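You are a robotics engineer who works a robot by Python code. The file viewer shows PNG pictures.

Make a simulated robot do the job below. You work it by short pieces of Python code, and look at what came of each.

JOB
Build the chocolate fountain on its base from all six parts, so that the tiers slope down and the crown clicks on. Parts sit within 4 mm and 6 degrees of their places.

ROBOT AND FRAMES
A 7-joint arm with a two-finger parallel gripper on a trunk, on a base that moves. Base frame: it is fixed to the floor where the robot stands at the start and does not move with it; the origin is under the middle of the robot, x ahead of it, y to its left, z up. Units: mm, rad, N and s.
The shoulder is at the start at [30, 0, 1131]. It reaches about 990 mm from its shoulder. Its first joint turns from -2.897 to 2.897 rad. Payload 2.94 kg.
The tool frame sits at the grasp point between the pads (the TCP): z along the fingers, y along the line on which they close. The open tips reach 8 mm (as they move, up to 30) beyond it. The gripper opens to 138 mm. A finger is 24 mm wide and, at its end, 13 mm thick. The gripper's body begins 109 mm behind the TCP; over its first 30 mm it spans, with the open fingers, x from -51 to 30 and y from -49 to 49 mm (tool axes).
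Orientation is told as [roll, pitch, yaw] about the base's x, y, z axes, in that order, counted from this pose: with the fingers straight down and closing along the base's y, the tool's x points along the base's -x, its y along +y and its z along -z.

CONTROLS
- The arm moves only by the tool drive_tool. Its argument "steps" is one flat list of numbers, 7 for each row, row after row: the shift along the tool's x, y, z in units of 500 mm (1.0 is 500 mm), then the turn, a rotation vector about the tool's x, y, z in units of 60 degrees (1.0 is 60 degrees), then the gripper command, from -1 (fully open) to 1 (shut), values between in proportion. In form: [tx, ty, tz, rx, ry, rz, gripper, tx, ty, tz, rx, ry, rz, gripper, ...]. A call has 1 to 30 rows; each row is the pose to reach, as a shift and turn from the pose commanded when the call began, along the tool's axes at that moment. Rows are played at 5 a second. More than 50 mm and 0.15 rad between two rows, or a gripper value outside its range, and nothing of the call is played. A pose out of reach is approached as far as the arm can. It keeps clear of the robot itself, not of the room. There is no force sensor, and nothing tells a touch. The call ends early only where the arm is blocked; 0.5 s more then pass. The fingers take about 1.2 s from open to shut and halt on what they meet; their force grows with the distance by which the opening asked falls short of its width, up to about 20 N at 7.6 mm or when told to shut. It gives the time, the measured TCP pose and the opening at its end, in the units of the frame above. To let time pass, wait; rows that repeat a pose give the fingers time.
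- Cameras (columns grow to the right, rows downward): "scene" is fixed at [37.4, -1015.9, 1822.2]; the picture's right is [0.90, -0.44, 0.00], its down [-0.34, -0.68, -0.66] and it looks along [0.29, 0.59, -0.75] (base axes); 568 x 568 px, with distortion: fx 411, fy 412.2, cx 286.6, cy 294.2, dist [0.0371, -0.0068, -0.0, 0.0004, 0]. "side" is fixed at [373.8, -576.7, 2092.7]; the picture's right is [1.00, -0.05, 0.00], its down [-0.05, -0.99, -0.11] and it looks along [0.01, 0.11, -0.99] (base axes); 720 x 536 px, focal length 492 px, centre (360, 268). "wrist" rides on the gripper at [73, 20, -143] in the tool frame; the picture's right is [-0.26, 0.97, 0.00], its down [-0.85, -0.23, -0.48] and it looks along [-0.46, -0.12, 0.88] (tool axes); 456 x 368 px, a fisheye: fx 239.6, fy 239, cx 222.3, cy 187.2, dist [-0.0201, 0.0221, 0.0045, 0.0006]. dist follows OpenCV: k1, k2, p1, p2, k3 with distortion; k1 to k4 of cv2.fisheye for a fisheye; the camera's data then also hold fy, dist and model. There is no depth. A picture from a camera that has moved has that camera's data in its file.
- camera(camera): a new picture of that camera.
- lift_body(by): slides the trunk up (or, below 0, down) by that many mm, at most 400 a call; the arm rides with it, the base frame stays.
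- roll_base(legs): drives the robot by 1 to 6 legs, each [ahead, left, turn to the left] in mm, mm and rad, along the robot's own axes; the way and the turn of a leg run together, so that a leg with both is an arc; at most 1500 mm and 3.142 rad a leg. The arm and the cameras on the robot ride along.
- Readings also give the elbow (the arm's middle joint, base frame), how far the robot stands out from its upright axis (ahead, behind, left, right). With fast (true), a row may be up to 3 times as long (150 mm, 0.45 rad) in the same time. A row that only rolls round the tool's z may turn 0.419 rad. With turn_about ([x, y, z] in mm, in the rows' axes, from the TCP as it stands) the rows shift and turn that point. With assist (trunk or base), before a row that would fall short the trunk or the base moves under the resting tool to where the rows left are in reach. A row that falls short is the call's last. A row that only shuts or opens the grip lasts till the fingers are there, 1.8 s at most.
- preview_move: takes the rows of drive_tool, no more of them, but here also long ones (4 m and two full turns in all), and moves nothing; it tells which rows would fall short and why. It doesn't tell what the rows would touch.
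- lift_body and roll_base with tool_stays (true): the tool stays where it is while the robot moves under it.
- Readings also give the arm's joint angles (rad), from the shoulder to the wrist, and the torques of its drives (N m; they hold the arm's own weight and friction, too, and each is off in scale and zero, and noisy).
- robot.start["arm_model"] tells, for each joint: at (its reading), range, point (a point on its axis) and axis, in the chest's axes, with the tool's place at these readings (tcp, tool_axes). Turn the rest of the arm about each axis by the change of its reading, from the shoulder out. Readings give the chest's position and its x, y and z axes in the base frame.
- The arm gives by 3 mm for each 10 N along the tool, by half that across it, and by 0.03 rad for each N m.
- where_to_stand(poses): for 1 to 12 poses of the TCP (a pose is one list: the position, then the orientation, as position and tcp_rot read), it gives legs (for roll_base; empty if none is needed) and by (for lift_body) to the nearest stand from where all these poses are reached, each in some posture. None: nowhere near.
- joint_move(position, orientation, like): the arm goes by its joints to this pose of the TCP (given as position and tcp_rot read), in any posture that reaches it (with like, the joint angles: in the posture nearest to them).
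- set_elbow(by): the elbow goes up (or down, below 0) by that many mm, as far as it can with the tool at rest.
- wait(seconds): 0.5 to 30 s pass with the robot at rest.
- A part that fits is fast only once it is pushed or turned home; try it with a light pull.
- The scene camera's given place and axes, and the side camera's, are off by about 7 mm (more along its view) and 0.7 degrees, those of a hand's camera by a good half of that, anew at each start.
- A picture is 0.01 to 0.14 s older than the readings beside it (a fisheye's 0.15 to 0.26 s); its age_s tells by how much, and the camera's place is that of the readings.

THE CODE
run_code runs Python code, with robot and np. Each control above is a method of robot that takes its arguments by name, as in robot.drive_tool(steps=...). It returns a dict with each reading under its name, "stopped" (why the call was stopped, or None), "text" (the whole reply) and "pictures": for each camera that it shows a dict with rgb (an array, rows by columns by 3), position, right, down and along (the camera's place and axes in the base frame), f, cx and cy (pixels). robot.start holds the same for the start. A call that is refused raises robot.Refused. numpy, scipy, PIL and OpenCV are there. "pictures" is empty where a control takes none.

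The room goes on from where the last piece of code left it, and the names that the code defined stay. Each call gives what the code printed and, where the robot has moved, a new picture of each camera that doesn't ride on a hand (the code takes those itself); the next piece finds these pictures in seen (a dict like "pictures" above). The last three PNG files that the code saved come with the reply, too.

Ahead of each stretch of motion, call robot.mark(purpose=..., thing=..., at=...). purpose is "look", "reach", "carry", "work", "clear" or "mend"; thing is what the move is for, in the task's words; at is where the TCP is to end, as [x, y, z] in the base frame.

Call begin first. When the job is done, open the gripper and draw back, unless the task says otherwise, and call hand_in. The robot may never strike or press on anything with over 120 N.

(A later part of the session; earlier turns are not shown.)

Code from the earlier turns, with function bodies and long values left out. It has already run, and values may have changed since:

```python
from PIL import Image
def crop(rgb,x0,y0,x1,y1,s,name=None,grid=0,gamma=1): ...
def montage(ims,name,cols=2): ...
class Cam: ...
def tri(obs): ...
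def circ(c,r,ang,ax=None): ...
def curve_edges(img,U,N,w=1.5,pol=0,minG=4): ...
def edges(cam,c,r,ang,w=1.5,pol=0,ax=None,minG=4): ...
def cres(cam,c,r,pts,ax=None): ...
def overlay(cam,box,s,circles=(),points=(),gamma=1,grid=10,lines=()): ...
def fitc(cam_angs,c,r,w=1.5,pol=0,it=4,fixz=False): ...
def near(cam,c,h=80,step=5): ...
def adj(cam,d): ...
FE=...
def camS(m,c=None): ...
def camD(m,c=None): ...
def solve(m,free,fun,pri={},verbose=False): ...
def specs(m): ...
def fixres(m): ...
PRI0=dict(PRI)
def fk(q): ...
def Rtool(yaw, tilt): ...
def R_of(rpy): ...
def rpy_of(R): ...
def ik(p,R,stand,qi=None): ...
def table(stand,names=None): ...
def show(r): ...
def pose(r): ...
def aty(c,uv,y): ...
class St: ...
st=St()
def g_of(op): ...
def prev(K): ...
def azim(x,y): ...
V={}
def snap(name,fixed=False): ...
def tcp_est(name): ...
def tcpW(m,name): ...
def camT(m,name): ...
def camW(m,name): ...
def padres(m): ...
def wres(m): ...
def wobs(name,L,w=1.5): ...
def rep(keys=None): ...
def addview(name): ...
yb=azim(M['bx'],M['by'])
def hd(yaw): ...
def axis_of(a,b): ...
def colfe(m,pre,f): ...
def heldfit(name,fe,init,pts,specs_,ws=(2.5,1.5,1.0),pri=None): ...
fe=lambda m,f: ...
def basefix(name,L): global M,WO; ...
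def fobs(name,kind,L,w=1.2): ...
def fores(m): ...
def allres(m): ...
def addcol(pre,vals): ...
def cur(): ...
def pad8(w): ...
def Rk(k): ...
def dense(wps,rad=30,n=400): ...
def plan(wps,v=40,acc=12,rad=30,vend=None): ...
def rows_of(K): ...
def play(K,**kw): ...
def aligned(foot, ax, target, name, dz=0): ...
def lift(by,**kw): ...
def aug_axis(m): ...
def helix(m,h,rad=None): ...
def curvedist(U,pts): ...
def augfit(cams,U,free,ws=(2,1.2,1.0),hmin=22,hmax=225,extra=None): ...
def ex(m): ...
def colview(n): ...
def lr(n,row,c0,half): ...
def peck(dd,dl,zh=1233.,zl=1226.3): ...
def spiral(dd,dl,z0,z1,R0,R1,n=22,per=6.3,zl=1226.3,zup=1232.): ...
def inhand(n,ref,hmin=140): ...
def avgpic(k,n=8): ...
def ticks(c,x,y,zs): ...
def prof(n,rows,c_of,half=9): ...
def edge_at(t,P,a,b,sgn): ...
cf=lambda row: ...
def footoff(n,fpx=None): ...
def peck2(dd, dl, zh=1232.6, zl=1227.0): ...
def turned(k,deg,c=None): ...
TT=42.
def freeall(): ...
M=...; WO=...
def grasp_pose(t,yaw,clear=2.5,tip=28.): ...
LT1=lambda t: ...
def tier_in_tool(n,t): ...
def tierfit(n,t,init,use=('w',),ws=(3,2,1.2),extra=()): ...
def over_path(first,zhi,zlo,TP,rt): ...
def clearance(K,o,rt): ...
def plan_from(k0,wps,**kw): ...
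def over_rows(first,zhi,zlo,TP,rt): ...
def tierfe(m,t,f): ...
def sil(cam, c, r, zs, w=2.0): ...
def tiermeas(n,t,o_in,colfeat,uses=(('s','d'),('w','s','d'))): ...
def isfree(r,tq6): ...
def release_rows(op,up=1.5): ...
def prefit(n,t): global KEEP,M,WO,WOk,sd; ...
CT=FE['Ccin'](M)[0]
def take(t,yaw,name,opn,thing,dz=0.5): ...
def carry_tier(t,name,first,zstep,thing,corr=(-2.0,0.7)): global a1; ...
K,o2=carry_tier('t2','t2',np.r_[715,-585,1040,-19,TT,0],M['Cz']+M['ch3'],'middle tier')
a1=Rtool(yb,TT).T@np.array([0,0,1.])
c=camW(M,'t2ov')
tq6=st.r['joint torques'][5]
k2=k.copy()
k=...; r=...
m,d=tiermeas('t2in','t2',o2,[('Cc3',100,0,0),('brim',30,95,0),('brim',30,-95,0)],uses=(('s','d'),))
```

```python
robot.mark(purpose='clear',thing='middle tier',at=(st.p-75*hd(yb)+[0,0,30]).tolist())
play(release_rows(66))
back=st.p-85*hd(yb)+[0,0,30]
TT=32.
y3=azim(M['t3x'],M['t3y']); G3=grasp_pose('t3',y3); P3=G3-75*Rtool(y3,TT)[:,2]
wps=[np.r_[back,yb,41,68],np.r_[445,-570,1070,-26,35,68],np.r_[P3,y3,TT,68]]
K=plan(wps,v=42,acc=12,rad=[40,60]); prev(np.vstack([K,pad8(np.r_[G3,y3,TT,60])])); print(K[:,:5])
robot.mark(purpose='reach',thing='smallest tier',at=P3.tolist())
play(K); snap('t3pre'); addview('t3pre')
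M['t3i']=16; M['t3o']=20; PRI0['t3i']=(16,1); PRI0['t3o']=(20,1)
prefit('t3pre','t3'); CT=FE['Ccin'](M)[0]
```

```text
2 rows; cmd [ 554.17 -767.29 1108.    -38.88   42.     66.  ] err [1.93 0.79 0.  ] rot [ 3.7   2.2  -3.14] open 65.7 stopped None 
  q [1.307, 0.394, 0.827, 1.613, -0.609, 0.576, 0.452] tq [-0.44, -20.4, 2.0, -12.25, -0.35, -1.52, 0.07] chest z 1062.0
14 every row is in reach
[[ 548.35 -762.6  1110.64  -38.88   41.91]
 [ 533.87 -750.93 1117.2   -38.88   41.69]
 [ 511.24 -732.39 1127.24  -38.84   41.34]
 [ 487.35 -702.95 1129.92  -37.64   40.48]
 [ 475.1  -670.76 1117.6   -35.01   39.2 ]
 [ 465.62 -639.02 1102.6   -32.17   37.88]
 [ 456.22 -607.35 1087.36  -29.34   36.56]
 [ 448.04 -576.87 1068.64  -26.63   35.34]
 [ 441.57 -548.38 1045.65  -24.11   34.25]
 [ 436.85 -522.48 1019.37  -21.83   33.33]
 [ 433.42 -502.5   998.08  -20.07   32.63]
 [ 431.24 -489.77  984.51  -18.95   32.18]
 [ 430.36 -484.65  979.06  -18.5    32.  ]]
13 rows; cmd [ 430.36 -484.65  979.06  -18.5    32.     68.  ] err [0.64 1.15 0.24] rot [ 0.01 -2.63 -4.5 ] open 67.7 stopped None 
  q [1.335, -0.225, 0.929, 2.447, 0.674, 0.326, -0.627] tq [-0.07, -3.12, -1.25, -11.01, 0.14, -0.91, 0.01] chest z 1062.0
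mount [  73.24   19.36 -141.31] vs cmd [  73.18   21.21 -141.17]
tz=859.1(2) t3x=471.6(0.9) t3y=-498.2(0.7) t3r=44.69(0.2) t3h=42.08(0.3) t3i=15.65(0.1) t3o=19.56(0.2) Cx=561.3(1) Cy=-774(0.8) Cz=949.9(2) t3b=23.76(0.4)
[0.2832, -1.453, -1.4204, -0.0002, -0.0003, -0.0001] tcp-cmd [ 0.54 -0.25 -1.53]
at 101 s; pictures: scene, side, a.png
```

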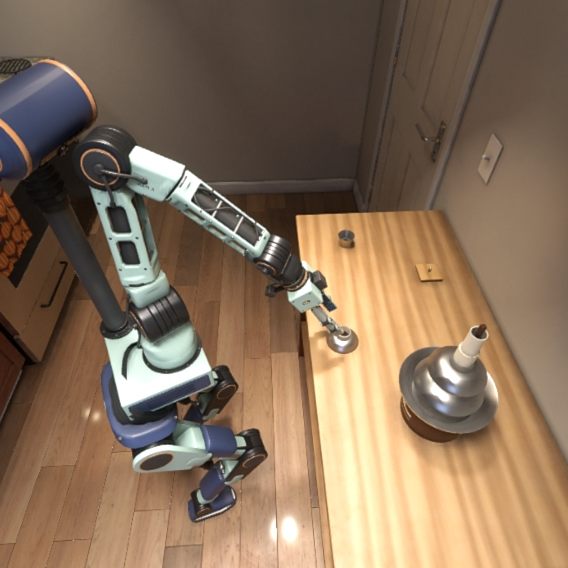

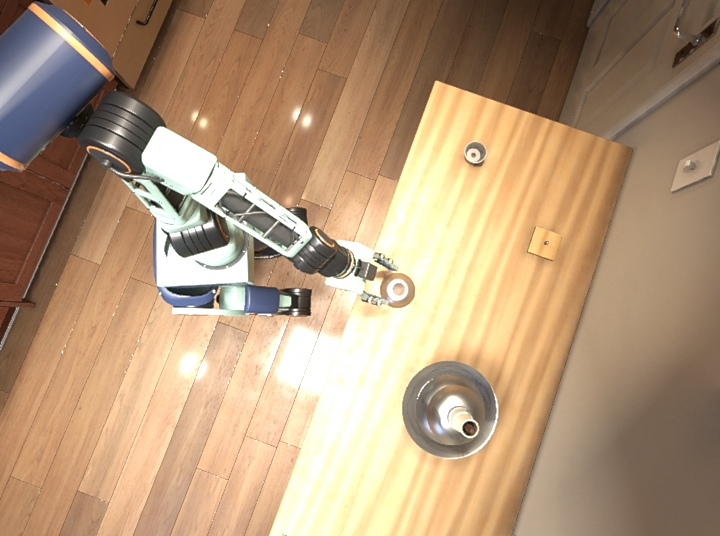

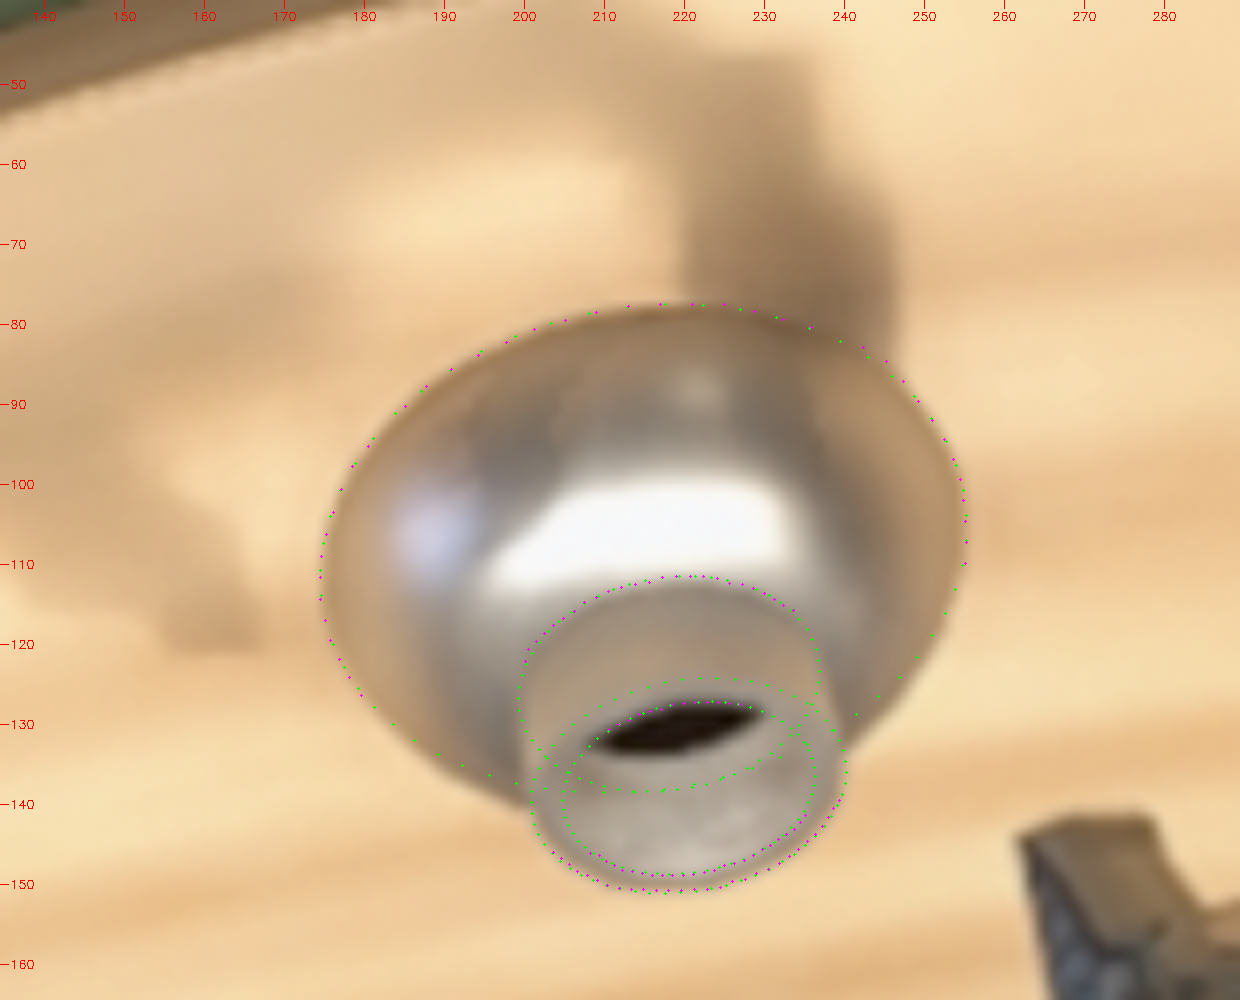

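```python
print(cur())
print({k:round(float(v),2) for k,v in M.items() if np.ndim(v)==0})
```

```text
[ 430.36 -484.65  979.06  -18.5    32.     68.      0.      0.  ]
{'tz': 859.15, 'bx': 561.03, 'by': -773.74, 'bfh': 87.92, 'bfr': 69.71, 'brh': 123.71, 'brr': 105.34, 'bgh': 104.59, 'bgi': 27.79, 'bgo': 31.43, 'bpr': 77.4, 'pinh': 102.98, 'cx': 336.5, 'cy': -723.91, 'ch': 234.65, 'cri': 13.05, 'cr4': 16.36, 'cr3': 19.71, 'cr2': 23.34, 'cr1': 27.24, 'ch1': 69.84, 'ch2': 124.78, 'ch3': 180.6, 't1x': 825.44, 't1y': -252.43, 't1r': 75.14, 't1h': 50.0, 't1i': 22.98, 't1o': 26.91, 't2x': 735.41, 't2y': -573.58, 't2r': 60.27, 't2h': 46.22, 't2i': 19.39, 't2o': 23.5, 't3x': 471.6, 't3y': -498.15, 't3r': 44.69, 't3h': 42.08, 't3i': 15.65, 't3o': 19.56, 'kx': 684.93, 'ky': -165.27, 'kh': 44.31, 'kr': 25.53, 'kfh': 21.26, 'kfr': 17.5, 'khr': 6.17, 'kbr': 17.54, 'ax': 851.14, 'ay': -400.56, 'ah': 270.65, 's0': 6.52, 's1': -2.71, 's2': -7.99, 's3': -0.0, 's4': 0.0, 's5': 0.0, 'd0': 3.23, 'd1': 1.98, 'd2': 2.35, 'd3': -0.0, 'd4': 0.0, 'd5': -0.0, 'w0': -3.57, 'w1': 0.8, 'w2': 1.66, 'w3': 0.0, 'w4': 0.01, 'w5': 0.0, 'colpre_0': 0.26, 'colpre_1': 1.65, 'colpre_2': 0.19, 'colpre_3': -0.0, 'colpre_4': -0.0, 'colpre_5': 0.0, 'ph': 11.11, 'tip138': 5.64, 'tip70': 24.49, 'dl': 34.28, 'pl0': 40.13, 'pl1': 72.66, 'colg_0': -1.46, 'colg_1': 0.28, 'colg_2': 1.4, 'colg_3': 0.0, 'colg_4': -0.0, 'colg_5': 0.0, 'colc_0': -0.0, 'colc_1': 0.0, 'colc_2': -0.0, 'colc_3': -0.0, 'colc_4': 0.0, 'colc_5': 0.0, 'colov_0': 0.14, 'colov_1': -0.46, 'colov_2': 0.75, 'colov_3': -0.0, 'colov_4': -0.0, 'colov_5': -0.0, 'colov2_0': 1.09, 'colov2_1': 0.13, 'colov2_2': -0.4, 'colov2_3': 0.0, 'colov2_4': 0.0, 'colov2_5': -0.0, 'Ax': 555.17, 'Ay': -777.65, 'Az': 967.71, 'Aa': 0.02, 'Ab': 0.02, 'Bx': 554.36, 'By': -775.61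, 'Bz': 968.79, 'Ba': 0.02, 'Bb': 0.01, 'colov3_0': 0.66, 'colov3_1': 0.28, 'colov3_2': 0.47, 'colov3_3': 0.0, 'colov3_4': -0.0, 'colov3_5': -0.0, 'colin_0': 0.39, 'colin_1': 0.16, 'colin_2': 0.54, 'colin_3': -0.0, 'colin_4': -0.0, 'colin_5': 0.0, 'colup_0': 0.2, 'colup_1': -0.34, 'colup_2': 0.38, 'colup_3': 0.0, 'colup_4': -0.0, 'colup_5': -0.0, 'augpre_0': -0.29, 'augpre_1': -1.28, 'augpre_2': -0.43, 'augpre_3': 0.0, 'augpre_4': -0.0, 'augpre_5': -0.01, 'sth': 10.19, 'ax2': 849.94, 'ay2': -400.86, 'Cx': 561.27, 'Cy': -774.03, 'Cz': 949.91, 'Ca': -0.0, 'Cb': 0.0, 'augg_0': -0.74, 'augg_1': 0.11, 'augg_2': -1.71, 'augg_3': -0.0, 'augg_4': 0.0, 'augg_5': -0.0, 'tip34': 24.51, 'augc_0': 0.0, 'augc_1': 0.0, 'augc_2': 0.0, 'augc_3': 0.0, 'augc_4': 0.0, 'augc_5': 0.0, 'augl_0': 0.0, 'augl_1': 0.0, 'augl_2': 0.0, 'augl_3': 0.0, 'augl_4': 0.0, 'augl_5': 0.0, 'augov_0': 0.0, 'augov_1': 0.0, 'augov_2': 0.0, 'augov_3': 0.0, 'augov_4': 0.0, 'augov_5': 0.0, 'augov2_0': 1.23, 'augov2_1': -1.3, 'augov2_2': -0.36, 'augov2_3': -0.0, 'augov2_4': -0.0, 'augov2_5': -0.0, 'augov3_0': 2.4, 'augov3_1': -2.58, 'augov3_2': -1.36, 'augov3_3': -0.0, 'augov3_4': -0.0, 'augov3_5': -0.0, 'augov4_0': 0.97, 'augov4_1': -0.32, 'augov4_2': 1.93, 'augov4_3': 0.0, 'augov4_4': 0.0, 'augov4_5': 0.0, 'augin_0': 0.17, 'augin_1': -1.57, 'augin_2': 0.81, 'augin_3': 0.0, 'augin_4': 0.0, 'augin_5': 0.0, 'augin2_0': -0.28, 'augin2_1': 0.5, 'augin2_2': 0.11, 'augin2_3': -0.0, 'augin2_4': 0.0, 'augin2_5': -0.0, 'augh_0': 0.49, 'augh_1': -1.01, 'augh_2': 0.14, 'augh_3': 0.0, 'augh_4': 0.0, 'augh_5': -0.0, 'augin3_0': 1.1, 'augin3_1': 0.03, 'augin3_2': -0.16, 'augin3_3': -0.0, 'augin3_4': 0.0, 'augin3_5': -0.0, 'augin4_0': 0.93, 'augin4_1': -0.8, 'augin4_2': 0.22, 'augin4_3': 0.0, 'augin4_4': 0.0, 'augin4_5': -0.0, 'augin5_0':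 0.42, 'augin5_1': -1.28, 'augin5_2': 0.4, 'augin5_3': 0.0, 'augin5_4': 0.0, 'augin5_5': -0.0, 'augr_0': 0.77, 'augr_1': 0.29, 'augr_2': -0.54, 'augr_3': -0.0, 'augr_4': -0.0, 'augr_5': -0.0, 'augh2_0': 1.68, 'augh2_1': -0.82, 'augh2_2': 2.18, 'augh2_3': -0.0, 'augh2_4': 0.0, 'augh2_5': -0.0, 'augin6_0': 1.0, 'augin6_1': -0.91, 'augin6_2': -0.38, 'augin6_3': 0.0, 'augin6_4': 0.0, 'augin6_5': -0.0, 'augin7_0': 1.48, 'augin7_1': -1.12, 'augin7_2': 0.6, 'augin7_3': 0.0, 'augin7_4': 0.0, 'augin7_5': 0.0, 'augin8_0': 0.7, 'augin8_1': -0.16, 'augin8_2': 0.17, 'augin8_3': 0.0, 'augin8_4': 0.0, 'augin8_5': -0.0, 'augt1_0': -0.1, 'augt1_1': -0.99, 'augt1_2': -1.61, 'augt1_3': 0.0, 'augt1_4': 0.0, 'augt1_5': 0.0, 'augt2_0': 0.28, 'augt2_1': -2.39, 'augt2_2': 0.12, 'augt2_3': 0.0, 'augt2_4': 0.0, 'augt2_5': -0.0, 't1pre_0': -0.27, 't1pre_1': 0.85, 't1pre_2': 0.33, 't1pre_3': -0.0, 't1pre_4': 0.0, 't1pre_5': 0.0, 't1b': 31.27, 't2b': 27.17, 't3b': 23.76, 't1g_0': -1.38, 't1g_1': 0.26, 't1g_2': -1.01, 't1g_3': 0.0, 't1g_4': 0.0, 't1g_5': -0.0, 't1c_0': 0.0, 't1c_1': 0.0, 't1c_2': 0.0, 't1c_3': 0.0, 't1c_4': 0.0, 't1c_5': 0.0, 't1l_0': 0.0, 't1l_1': 0.0, 't1l_2': 0.0, 't1l_3': 0.0, 't1l_4': 0.0, 't1l_5': 0.0, 't1ov_0': 0.49, 't1ov_1': -1.35, 't1ov_2': -0.89, 't1ov_3': 0.0, 't1ov_4': 0.01, 't1ov_5': -0.0, 't1ov2_0': 1.57, 't1ov2_1': -1.67, 't1ov2_2': 0.03, 't1ov2_3': 0.0, 't1ov2_4': 0.01, 't1ov2_5': 0.0, 't1in_0': 0.47, 't1in_1': -1.15, 't1in_2': -1.56, 't1in_3': -0.0, 't1in_4': -0.01, 't1in_5': 0.0, 't2pre_0': 0.08, 't2pre_1': 0.5, 't2pre_2': 0.17, 't2pre_3': 0.0, 't2pre_4': -0.0, 't2pre_5': 0.0, 't2g_0': -0.43, 't2g_1': 0.46, 't2g_2': -0.75, 't2g_3': -0.0, 't2g_4': 0.0, 't2g_5': 0.0, 't2c_0': 0.0, 't2c_1': 0.0, 't2c_2': 0.0, 't2c_3': 0.0, 't2c_4': 0.0, 't2c_5': 0.0, 't2l_0': 0.0, 't2l_1':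 0.0, 't2l_2': 0.0, 't2l_3': 0.0, 't2l_4': 0.0, 't2l_5': 0.0, 't2ov_0': -1.78, 't2ov_1': 0.71, 't2ov_2': -0.08, 't2ov_3': -0.0, 't2ov_4': -0.01, 't2ov_5': 0.0, 't2in_0': 0.42, 't2in_1': -1.06, 't2in_2': -1.15, 't2in_3': 0.0, 't2in_4': -0.0, 't2in_5': 0.0, 't3pre_0': 0.28, 't3pre_1': -1.45, 't3pre_2': -1.42, 't3pre_3': -0.0, 't3pre_4': -0.0, 't3pre_5': -0.0}
at 101 s; pictures: none, as the robot has not moved
```

```python
print(grasp_pose('t3',y3))
take('t3',y3,'t3',56,'smallest tier')
```

```text
[ 468.03 -496.96  915.51]
6 rows; cmd [ 467.53 -496.96  916.01  -18.5    32.     56.  ] err [ 2.17  0.16 -0.11] rot [ 0.45  6.71 -0.08] open 56.3 stopped None 
  q [2.88, -0.157, 2.527, 2.402, 1.016, 0.105, -0.986] tq [0.13, 12.2, -0.6, -8.88, 0.06, -0.56, 0.08] chest z 1062.4
mount [  73.79   18.94 -142.14] vs cmd [  71.23   19.93 -141.43]
t3g [-0.7974, 0.0033, -1.8819, 0.0009, 0.0009, -0.0] 0.9 [10, 11, 13, 23, 29, 23, 12]
collar base centre in tool [13.01 -0.21 28.32] corner over base [-0.11  0.26  3.19] tcp-cmd [ 0.6   0.21 -2.16]
4 rows; cmd [ 467.36 -497.12  916.12  -18.5    32.      0.  ] err [ 2.34  0.42 -0.12] rot [-2.89 -0.61  0.38] open 38.5 stopped None 
  q [2.88, -0.155, 2.531, 2.407, 1.084, 0.094, -1.054] tq [-0.32, 12.23, -0.59, -9.16, 0.12, -0.61, 0.03] chest z 1062.4
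mount [  72.9    18.3  -142.31] vs cmd [  71.43   19.6  -140.96]
4 rows; cmd [ 467.36 -497.12  941.12  -18.5    32.      0.  ] err [ 1.44 -0.98  0.48] rot [-2.89 -0.61  0.38] open 38.5 stopped None 
  q [2.368, -0.147, 1.997, 2.382, 0.791, 0.188, -0.749] tq [0.05, 7.58, -0.86, -9.63, 0.25, -1.13, 0.02] chest z 1062.1
mount [  72.97   20.93 -141.65] vs cmd [  71.54   20.61 -141.02]
at 106 s; pictures: scene, side, a.png
```

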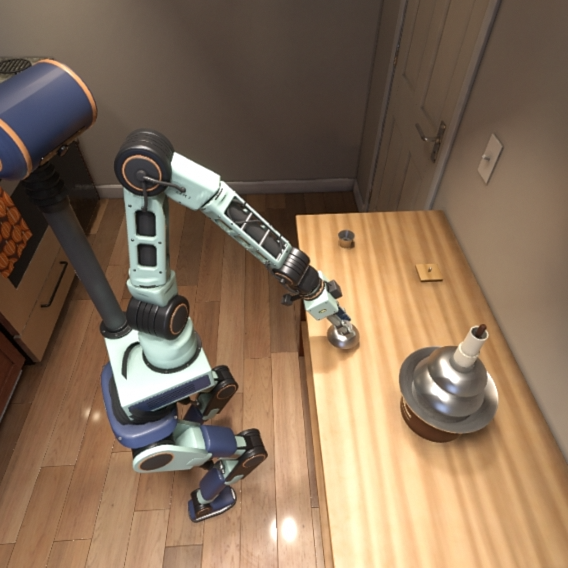

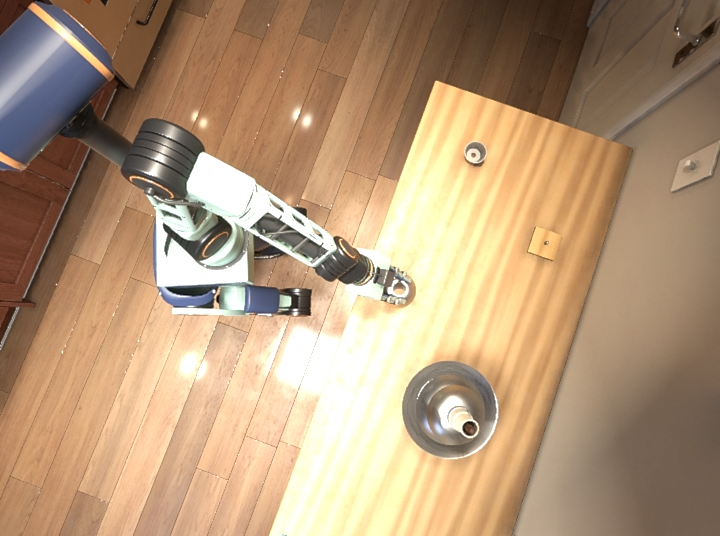

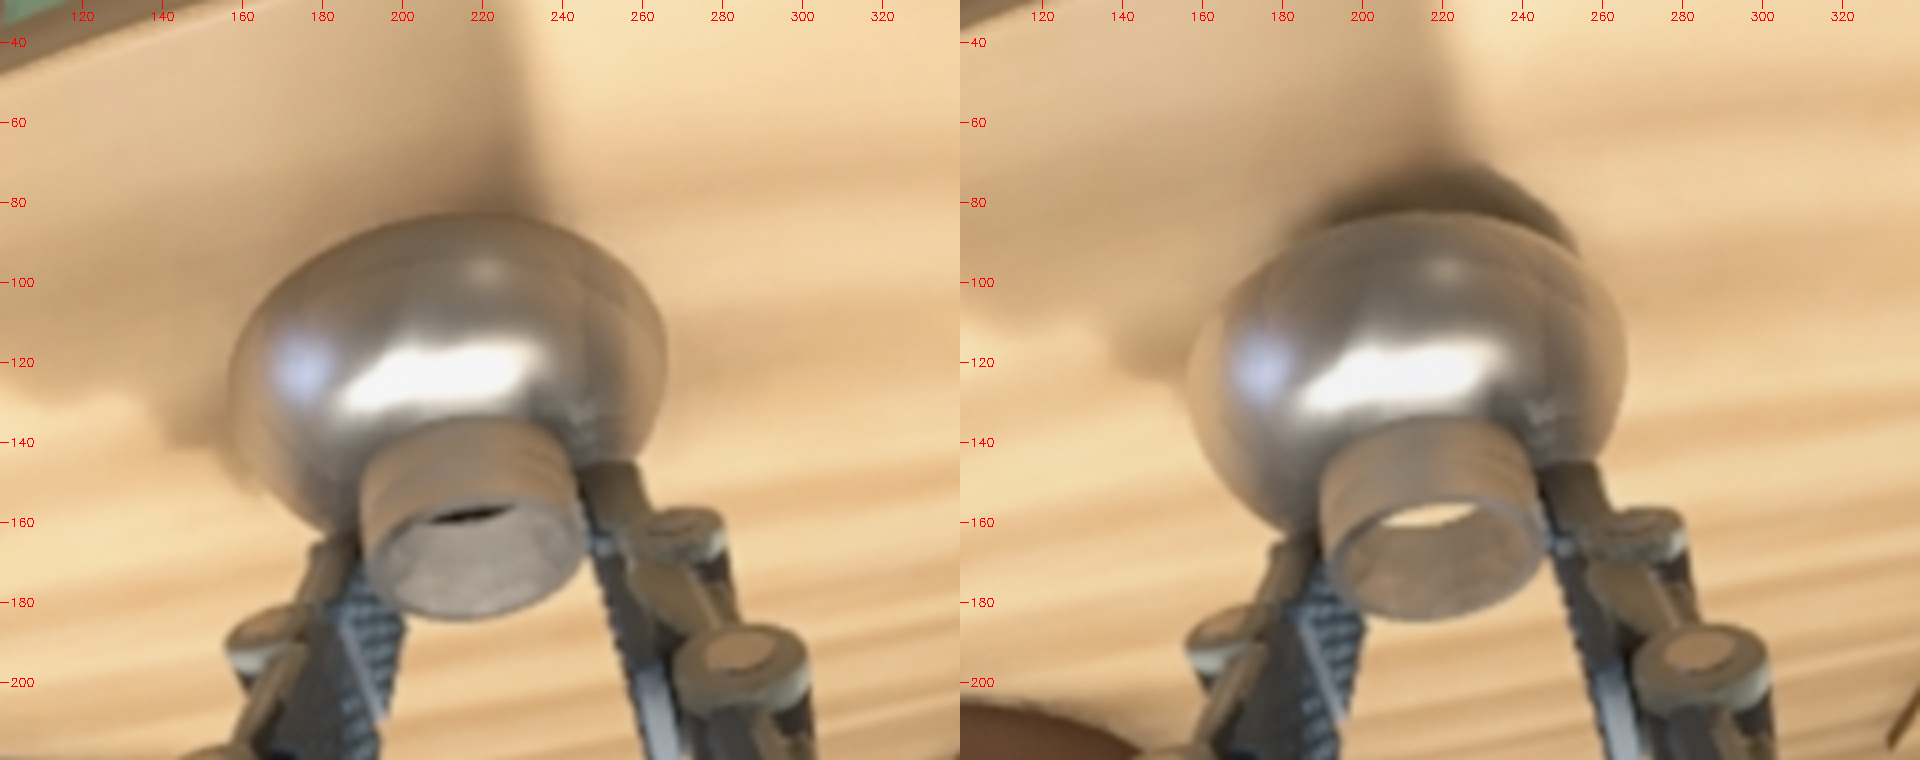

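```python
print(CT,yb)
K,o3=carry_tier('t3','t3',np.r_[470,-520,1130,-22,TT,0],CT[2],'smallest tier')
```

```text
[ 561.09 -773.91 1184.55] -38.876461046380605
{'hx': (472.85, 0.34), 'hy': (-499.35, 0.18), 'hz': (887.12, 0.24), 'ha': (-0.0703, 0.0079), 'hb': (0.0752, 0.0061)} rms 1.27 [22, 3, 24, 12, 1]
in tool [25.02 -0.28 48.47] axis at base [-0.04  0.09  1.  ] off 2.025668310162139 0.9913407014041652 -54.36903503835174
19 every row is in reach
[[ 467.5  -498.37  951.45  -18.7   288.07  897.08]
 [ 468.46 -506.62 1019.56  -19.96  279.86  965.19]
 [ 471.79 -522.83 1107.62  -21.78  263.34 1053.25]
 [ 488.02 -571.65 1179.47  -24.51  211.75 1125.1 ]
 [ 509.76 -633.98 1239.18  -27.53  145.58 1184.81]
 [ 534.27 -704.23 1281.41  -32.28   70.96 1227.04]
 [ 554.69 -762.76 1283.57  -37.99    8.73 1229.2 ]
 [ 557.77 -771.61 1276.98  -38.88    0.73 1222.61]
 [ 557.77 -771.61 1244.99  -38.88    0.73 1190.62]
 [ 557.77 -771.61 1229.17  -38.88    0.73 1174.8 ]]
at 106 s; pictures: scene, side
```

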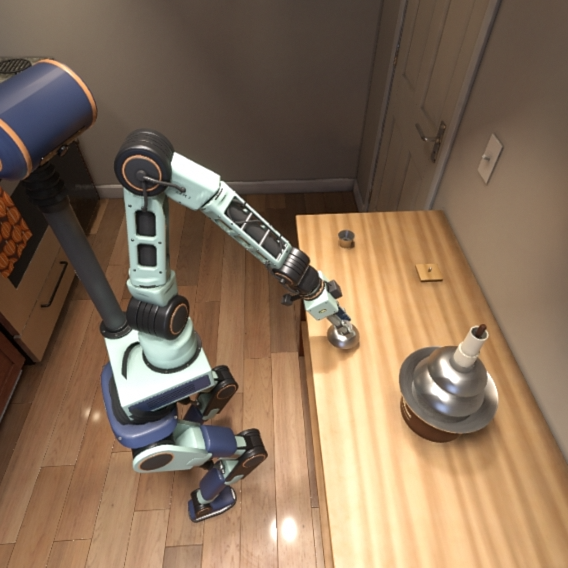

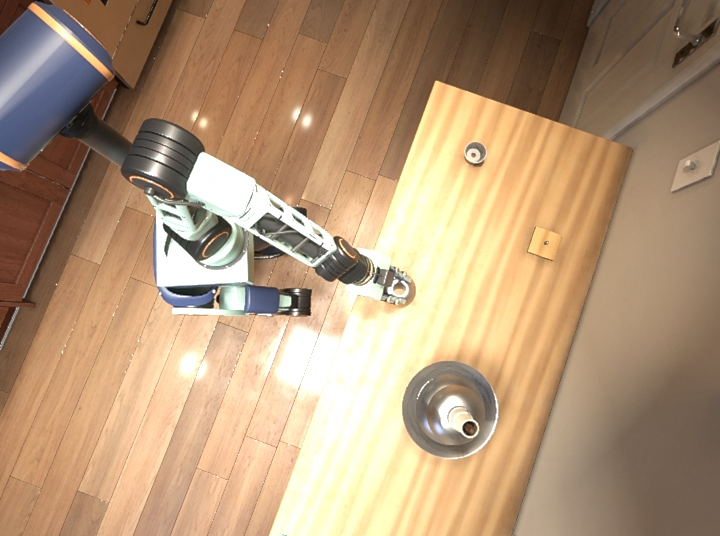

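```python
for i in range(6): PRI0[f't3c_{i}']=(0,1.5 if i<3 else 0.002)
basefix('t3c',LT1('t3')+[('t3rim',35,0,0)])
p,R=tcpW(M,'t3c'); o=R.T@(FE['t3rim'](M)[0]-p); print(o,p-V['t3c']['pc'],R.T@[0,0,1],Rtool(yb,TT).T@[0,0,1])
ims=[overlay(camW(M,'t3c'),(145,70,285,200),7,[FE['t3'+f](M) for f in ('rim','i','o','base')],[e for nn,f,e in WO if nn=='t3c'],gamma=0.7)]
c2=camW(M,'t3c'); import copy; c3=copy.copy(c2); c3.rgb=V['t3l']['cam'].rgb
ims.append(overlay(c3,(145,70,285,200),7,[FE['t3'+f](M) for f in ('rim','i','o','base')],gamma=0.7))
montage(ims,'a.png')
```

```text
t3c [-0.8681, 0.574, -1.8667, 0.0004, 0.0019, -0.0] 1.13 [9, 13, 2, 0, 14, 2, 7]
[25.66 -0.34 48.27] [ 0.84  0.66 -1.93] [-0.53 -0.   -0.85] [-0.53  0.   -0.85]
at 106 s; pictures: a.png
```

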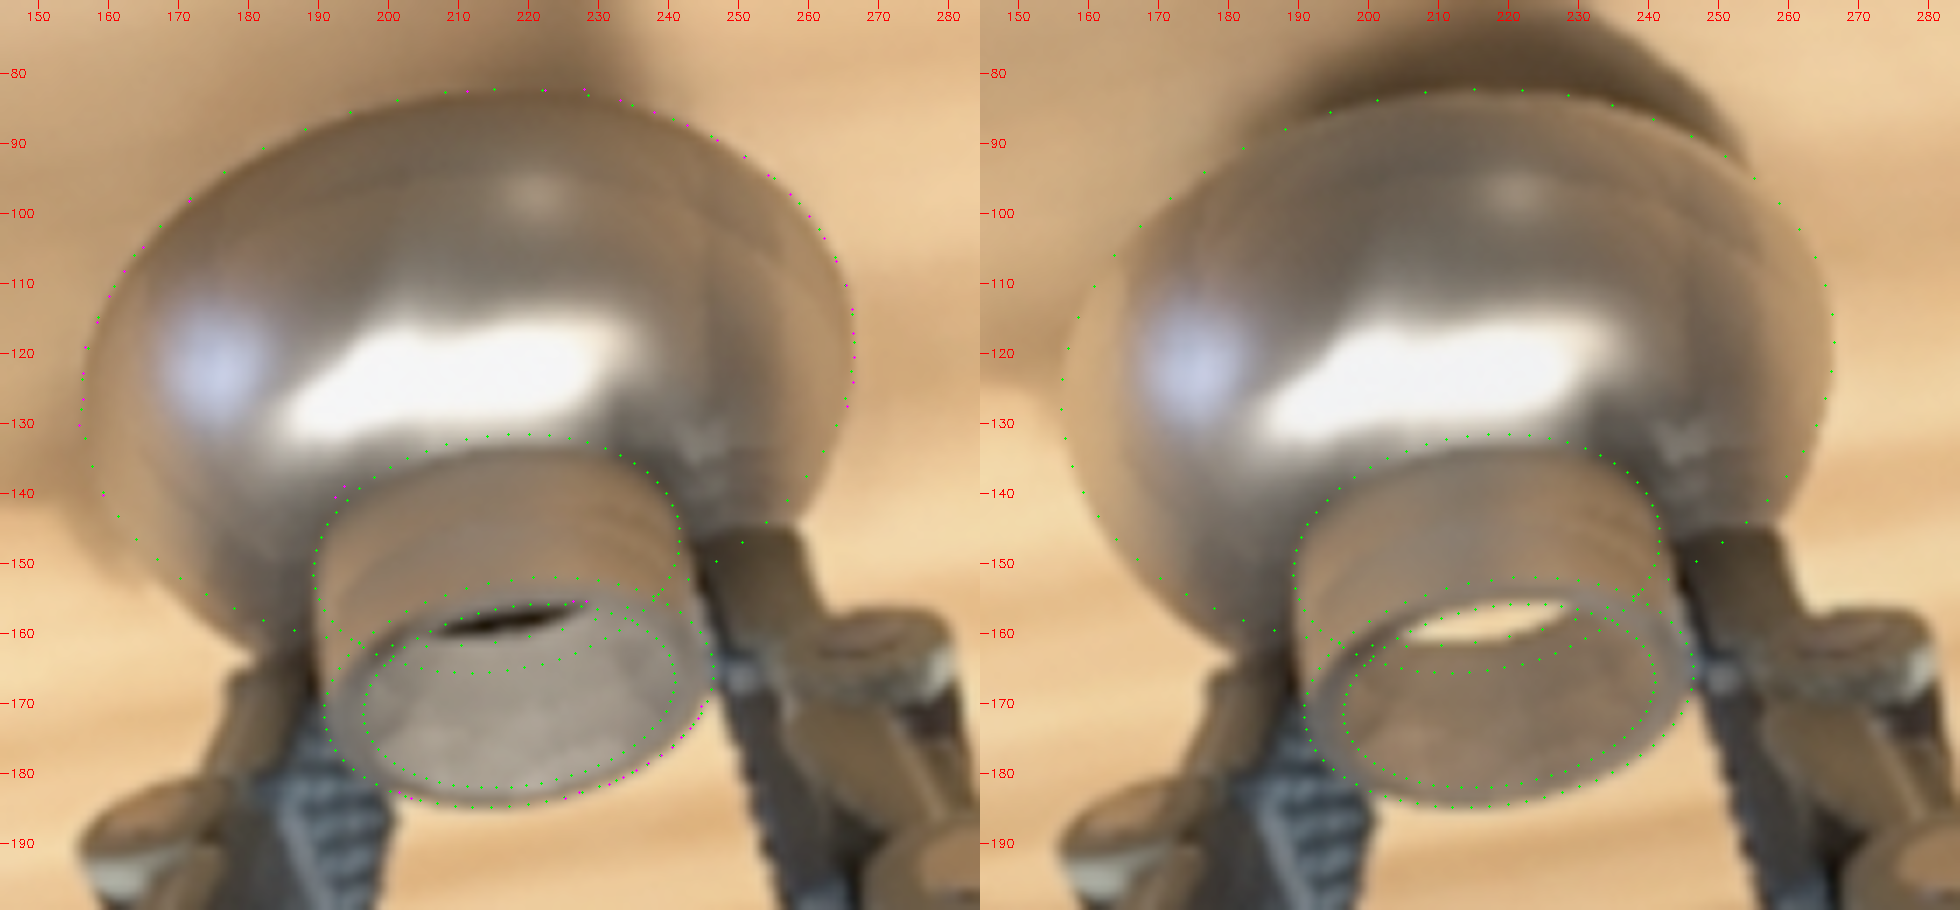

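```python
o3=o.copy(); a1=Rtool(yb,TT).T@[0,0,1]; Rb=Rtool(yb,TT); t='t3'
off=Rb@(o3+a1*(M[t+'b']+4)); zrim=(Rb@o3)[2]; print(off@hd(yb),off@hd(yb+90),zrim)
TP=np.array([CT[0]-off[0],CT[1]-off[1],0])-2.0*hd(yb)+0.7*hd(yb+90); zhi=1229-zrim; zlo=CT[2]+10-(M[t+'b']-3)-zrim
K=over_rows(np.r_[474,-530,1120,-22,TT,0],zhi,zlo,TP,M[t+'r']); prev(K); print(np.c_[K[:,:4],clearance(K,o3,0)])
robot.mark(purpose='carry',thing='smallest tier',at=K[-1,:3].tolist())
r=play(K); tq6=r['joint torques'][5]
print([k for k in FE]); print([ (n,f,len(e)) for n,f,e in WO if n in('t2ov','t2in')])
```

```text
3.8158567168418602 -0.3400375775021976 -54.537474942340886
19 every row is in reach
[[ 467.73 -498.95  951.07  -18.7   287.8   896.53]
 [ 468.68 -503.67  976.75  -19.2   282.99  922.22]
 [ 470.17 -511.03 1016.79  -19.98  275.5   962.25]
 [ 471.85 -519.2  1060.3   -20.84  267.19 1005.76]
 [ 475.47 -532.28 1102.29  -21.87  253.58 1047.75]
 [ 482.   -552.6  1140.72  -23.13  232.19 1086.18]
 [ 491.11 -579.22 1174.32  -24.58  203.99 1119.78]
 [ 501.07 -607.88 1205.95  -26.09  173.58 1151.41]
 [ 511.03 -636.55 1237.58  -27.59  143.17 1183.04]
 [ 521.79 -667.53 1265.82  -29.48  110.3  1211.28]
 [ 534.41 -703.81 1281.7   -32.41   71.77 1227.16]
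 [ 546.49 -738.6  1284.23  -35.77   34.83 1229.69]
 [ 554.22 -760.83 1283.73  -38.01   11.23 1229.19]
 [ 557.22 -769.45 1283.54  -38.88    2.12 1229.  ]
 [ 557.22 -769.45 1277.04  -38.88    2.12 1222.5 ]
 [ 557.22 -769.45 1261.48  -38.88    2.12 1206.94]
 [ 557.22 -769.45 1244.45  -38.88    2.12 1189.91]
 [ 557.22 -769.45 1233.26  -38.88    2.12 1178.72]
 [ 557.22 -769.45 1228.33  -38.88    2.12 1173.8 ]]
19 rows; cmd [ 557.22 -769.45 1228.33  -38.88   32.      0.  ] err [ 0.88 -0.25  0.17] rot [ 1.67 -1.98  0.11] open 38.5 stopped None 
  q [1.206, 0.562, 1.0, 1.007, -0.632, 1.244, 0.297] tq [-0.33, -23.71, 2.87, -11.46, -0.19, -1.2, -0.03] chest z 1062.1
['bfloor', 'brim', 'bgi', 'bgo', 'bfoot', 'cin', 'cout', 'c3', 'c2', 'c1', 'c3i', 'c2i', 'c1i', 'c0', 'krim', 'kfloor', 'khole', 'kfoot', 't1rim', 't1i', 't1o', 't2rim', 't2i', 't2o', 't3rim', 't3i', 't3o', 'Acin', 'Acout', 'Ac0', 'Ac1', 'Ac2', 'Ac3', 'Ac1i', 'Ac2i', 'Ac3i', 'Bcin', 'Bcout', 'Bc0', 'Bc1', 'Bc2', 'Bc3', 'Bc1i', 'Bc2i', 'Bc3i', 'bgb', 'bgbi', 'Ccin', 'Ccout', 'Cc0', 'Cc1', 'Cc2', 'Cc3', 'Cc1i', 'Cc2i', 'Cc3i', 't1base', 't2base', 't3base']
[]
at 111 s; pictures: scene, side
```

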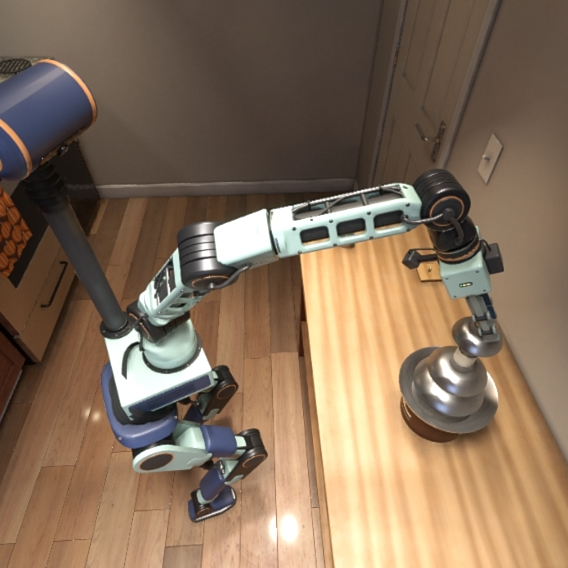

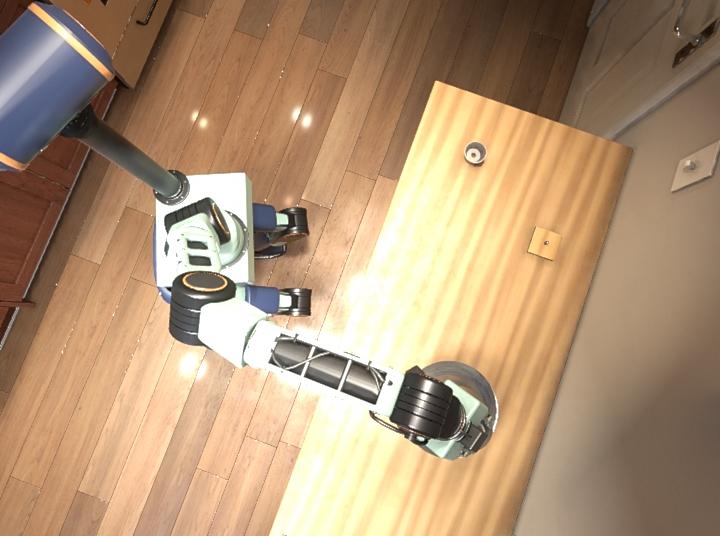

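```python
snap('t3ov'); addview('t3ov')
for i in range(6): PRI0[f't3ov_{i}']=(0,1.2 if i<3 else 0.003)
p,R=tcpW(M,'t3ov'); o=p+R@o3; ax=R@a1; m=dict(M); m.update(hx=o[0],hy=o[1],hz=o[2],ha=ax[0],hb=ax[1])
CH=[tierfe(m,'t3',f) for f in ('rim','i','o','base')]
Image.fromarray(overlay(camW(M,'t3ov'),(105,0,330,230),5,[FE[f](M) for f in ('Cc2','Cc3','Ccout','brim')]+CH,gamma=0.7)).save('a.png')
montage([overlay(camS(M,V['t3ov']['scene']),(430,295,520,395),9,CH[:1]+[FE['Cc3'](M)]),overlay(camD(M,V['t3ov']['side']),(420,375,510,475),9,CH[:1])],'c.png')
```

```text
mount [  73.85   19.41 -141.69] vs cmd [  73.09   19.55 -141.38]
at 111 s; pictures: a.png, c.png
```

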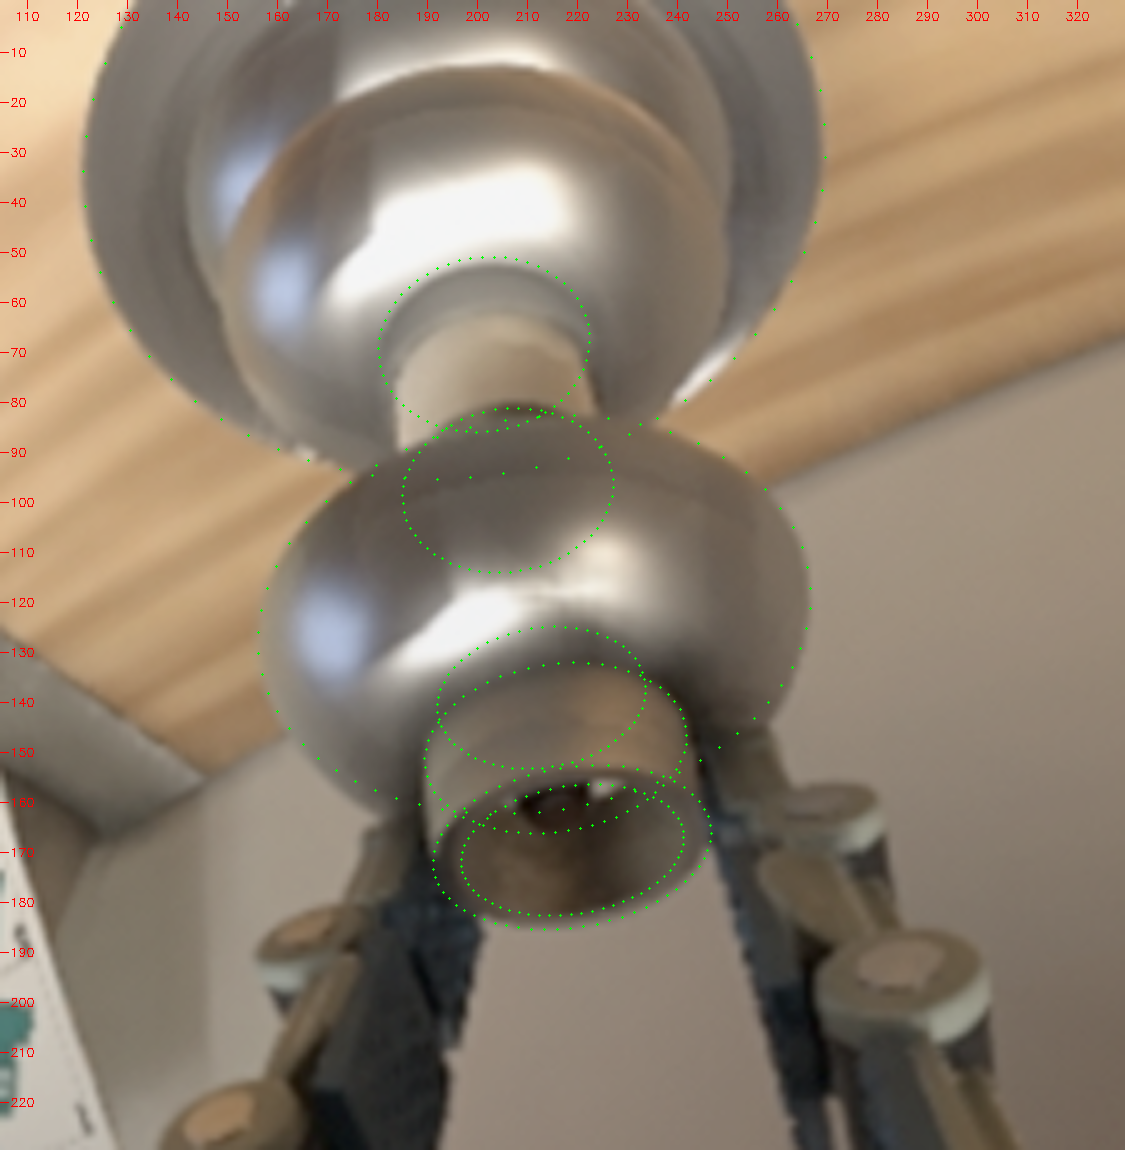

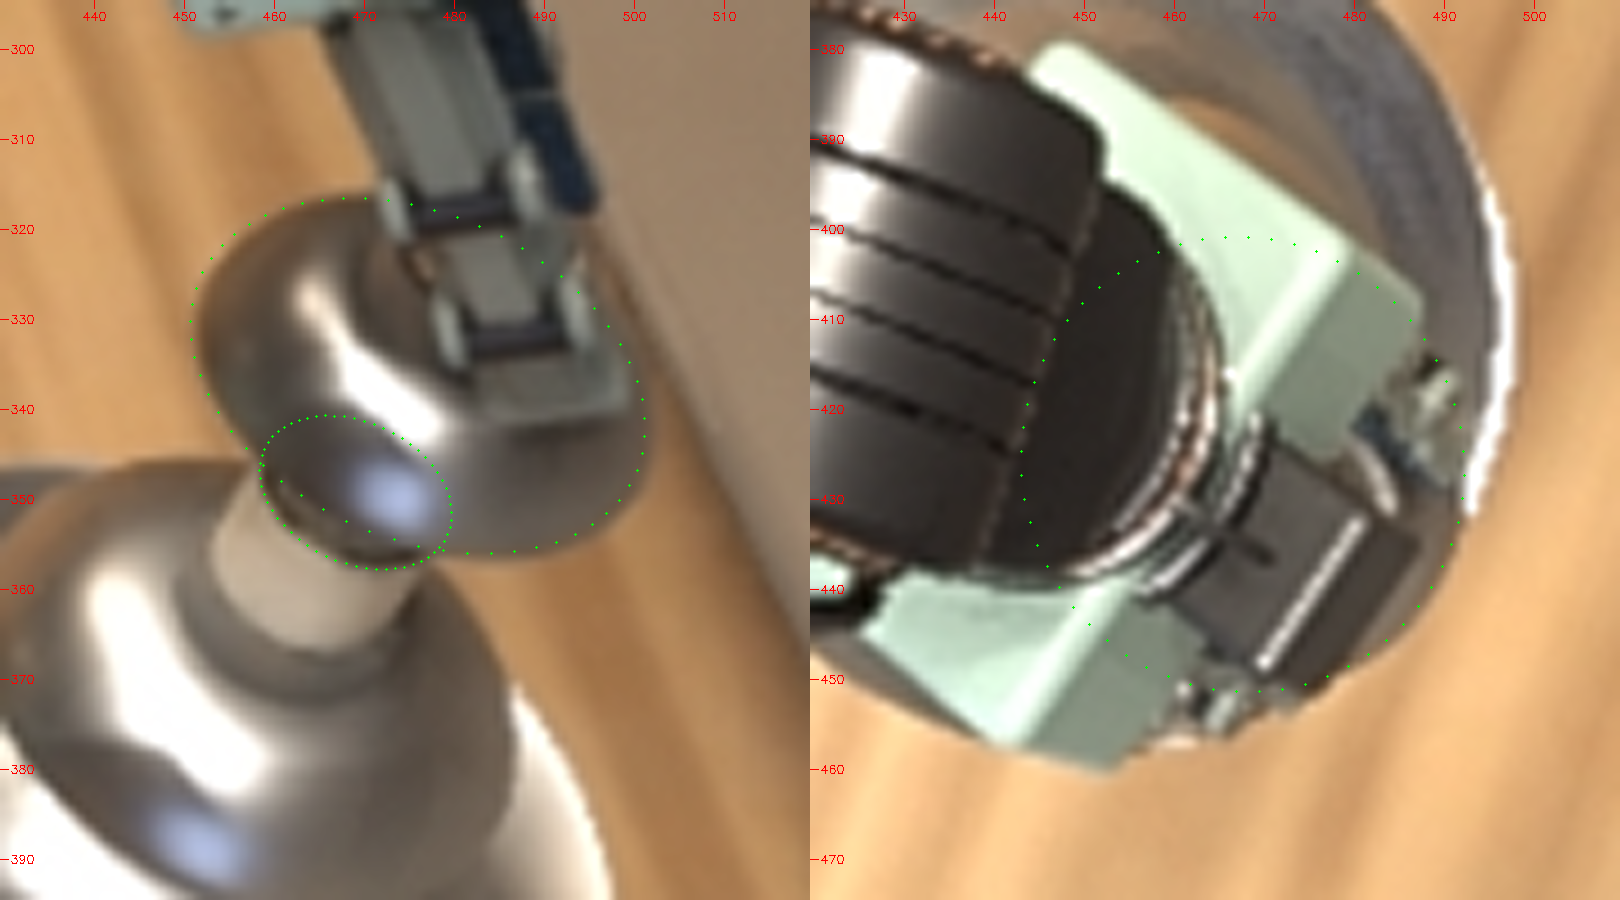

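```python
n='t3ov'
basefix(n,[('brim',25,95,0),('brim',25,-95,0)])
p,R=tcpW(M,n); o=p+R@o3; ax=R@a1; d=o+ax*(M['t3b'])-CT; print('from hand',o,'tcp-cmd',p-st.p,d@hd(yb),d@hd(yb+90))
cw=camW(M,n); cs=camS(M,V[n]['scene']); cd=camD(M,V[n]['side'])
print('sil wrist sec3',sil(cw,CT,19.45,np.linspace(1099,1120,10)),'scene',sil(cs,CT,19.45,np.linspace(1099,1125,10)))
res={}
for use in ('s','sd','wsd'):
    sp=[]
    if 'w' in use: sp+=[('w','rim',100,0,0),('w','base',80,0,0),('w','o',70,180,0)]
    if 's' in use: sp+=[('s','rim',60,75,0),('s','rim',45,-85,0)]
    if 'd' in use: sp+=[('d','rim',22,175,0)]
    m,cams,E=heldfit(n,lambda m,f:tierfe(m,'t3',f),{'hx':o[0],'hy':o[1],'hz':o[2],'ha':ax[0],'hb':ax[1],'t3r':M['t3r']},[],sp,ws=(2.5,1.5,1.2),pri={'hz':(o[2],1.0),'ha':(ax[0],0.006),'hb':(ax[1],0.006),'t3r':(M['t3r'],0.6)})
    d=tierfe(m,'t3','base')[0]-CT; print(use,'collar offset depth %.2f lateral %.2f'%(d@hd(yb),d@hd(yb+90)),'scene-lateral',d@hd(114.8))
CH=[tierfe(m,'t3',f) for f in ('rim','i','o','base')]
montage([overlay(cams['s'],(430,295,520,395),9,CH[:1],[e for k,f,e in E if k=='s'],gamma=0.7),overlay(cams['d'],(420,375,510,475),9,CH[:1],[e for k,f,e in E if k=='d'],gamma=0.7)],'c.png')
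```

```text
t3ov [0.6164, -0.0001, 0.9955, -0.0003, -0.0006, 0.0001] 0.45 [11, 11]
from hand [ 561.03 -771.79 1174.56] tcp-cmd [0.95 0.18 0.76] -1.3752999627154143 1.5388868359467824
sil wrist sec3 (np.float64(0.51), np.float64(19.75)) scene (np.float64(0.44), np.float64(19.67))
{'hx': (559.65, 0.95), 'hy': (-773.81, 0.51), 'hz': (1174.56, 0.99), 'ha': (-0.0007, 0.0061), 'hb': (-0.0043, 0.0061), 't3r': (44.72, 0.25)} rms 0.36 [22, 19]
s collar offset depth -1.13 lateral -0.91 scene-lateral 0.608030146907342
{'hx': (559.81, 0.87), 'hy': (-773.65, 0.47), 'hz': (1174.26, 0.96), 'ha': (-0.0007, 0.006), 'hb': (-0.005, 0.0063), 't3r': (44.68, 0.22)} rms 0.41 [22, 19, 9]
sd collar offset depth -1.10 lateral -0.70 scene-lateral 0.6735271237639509
{'hx': (561.72, 0.17), 'hy': (-772.69, 0.16), 'hz': (1173.34, 0.18), 'ha': (0.0071, 0.0057), 'hb': (-0.0138, 0.0052), 't3r': (45.19, 0.1)} rms 0.65 [36, 24, 26, 21, 19, 9]
wsd collar offset depth 0.07 lateral 1.20 scene-lateral 0.4712891898366421
at 111 s; pictures: c.png
```

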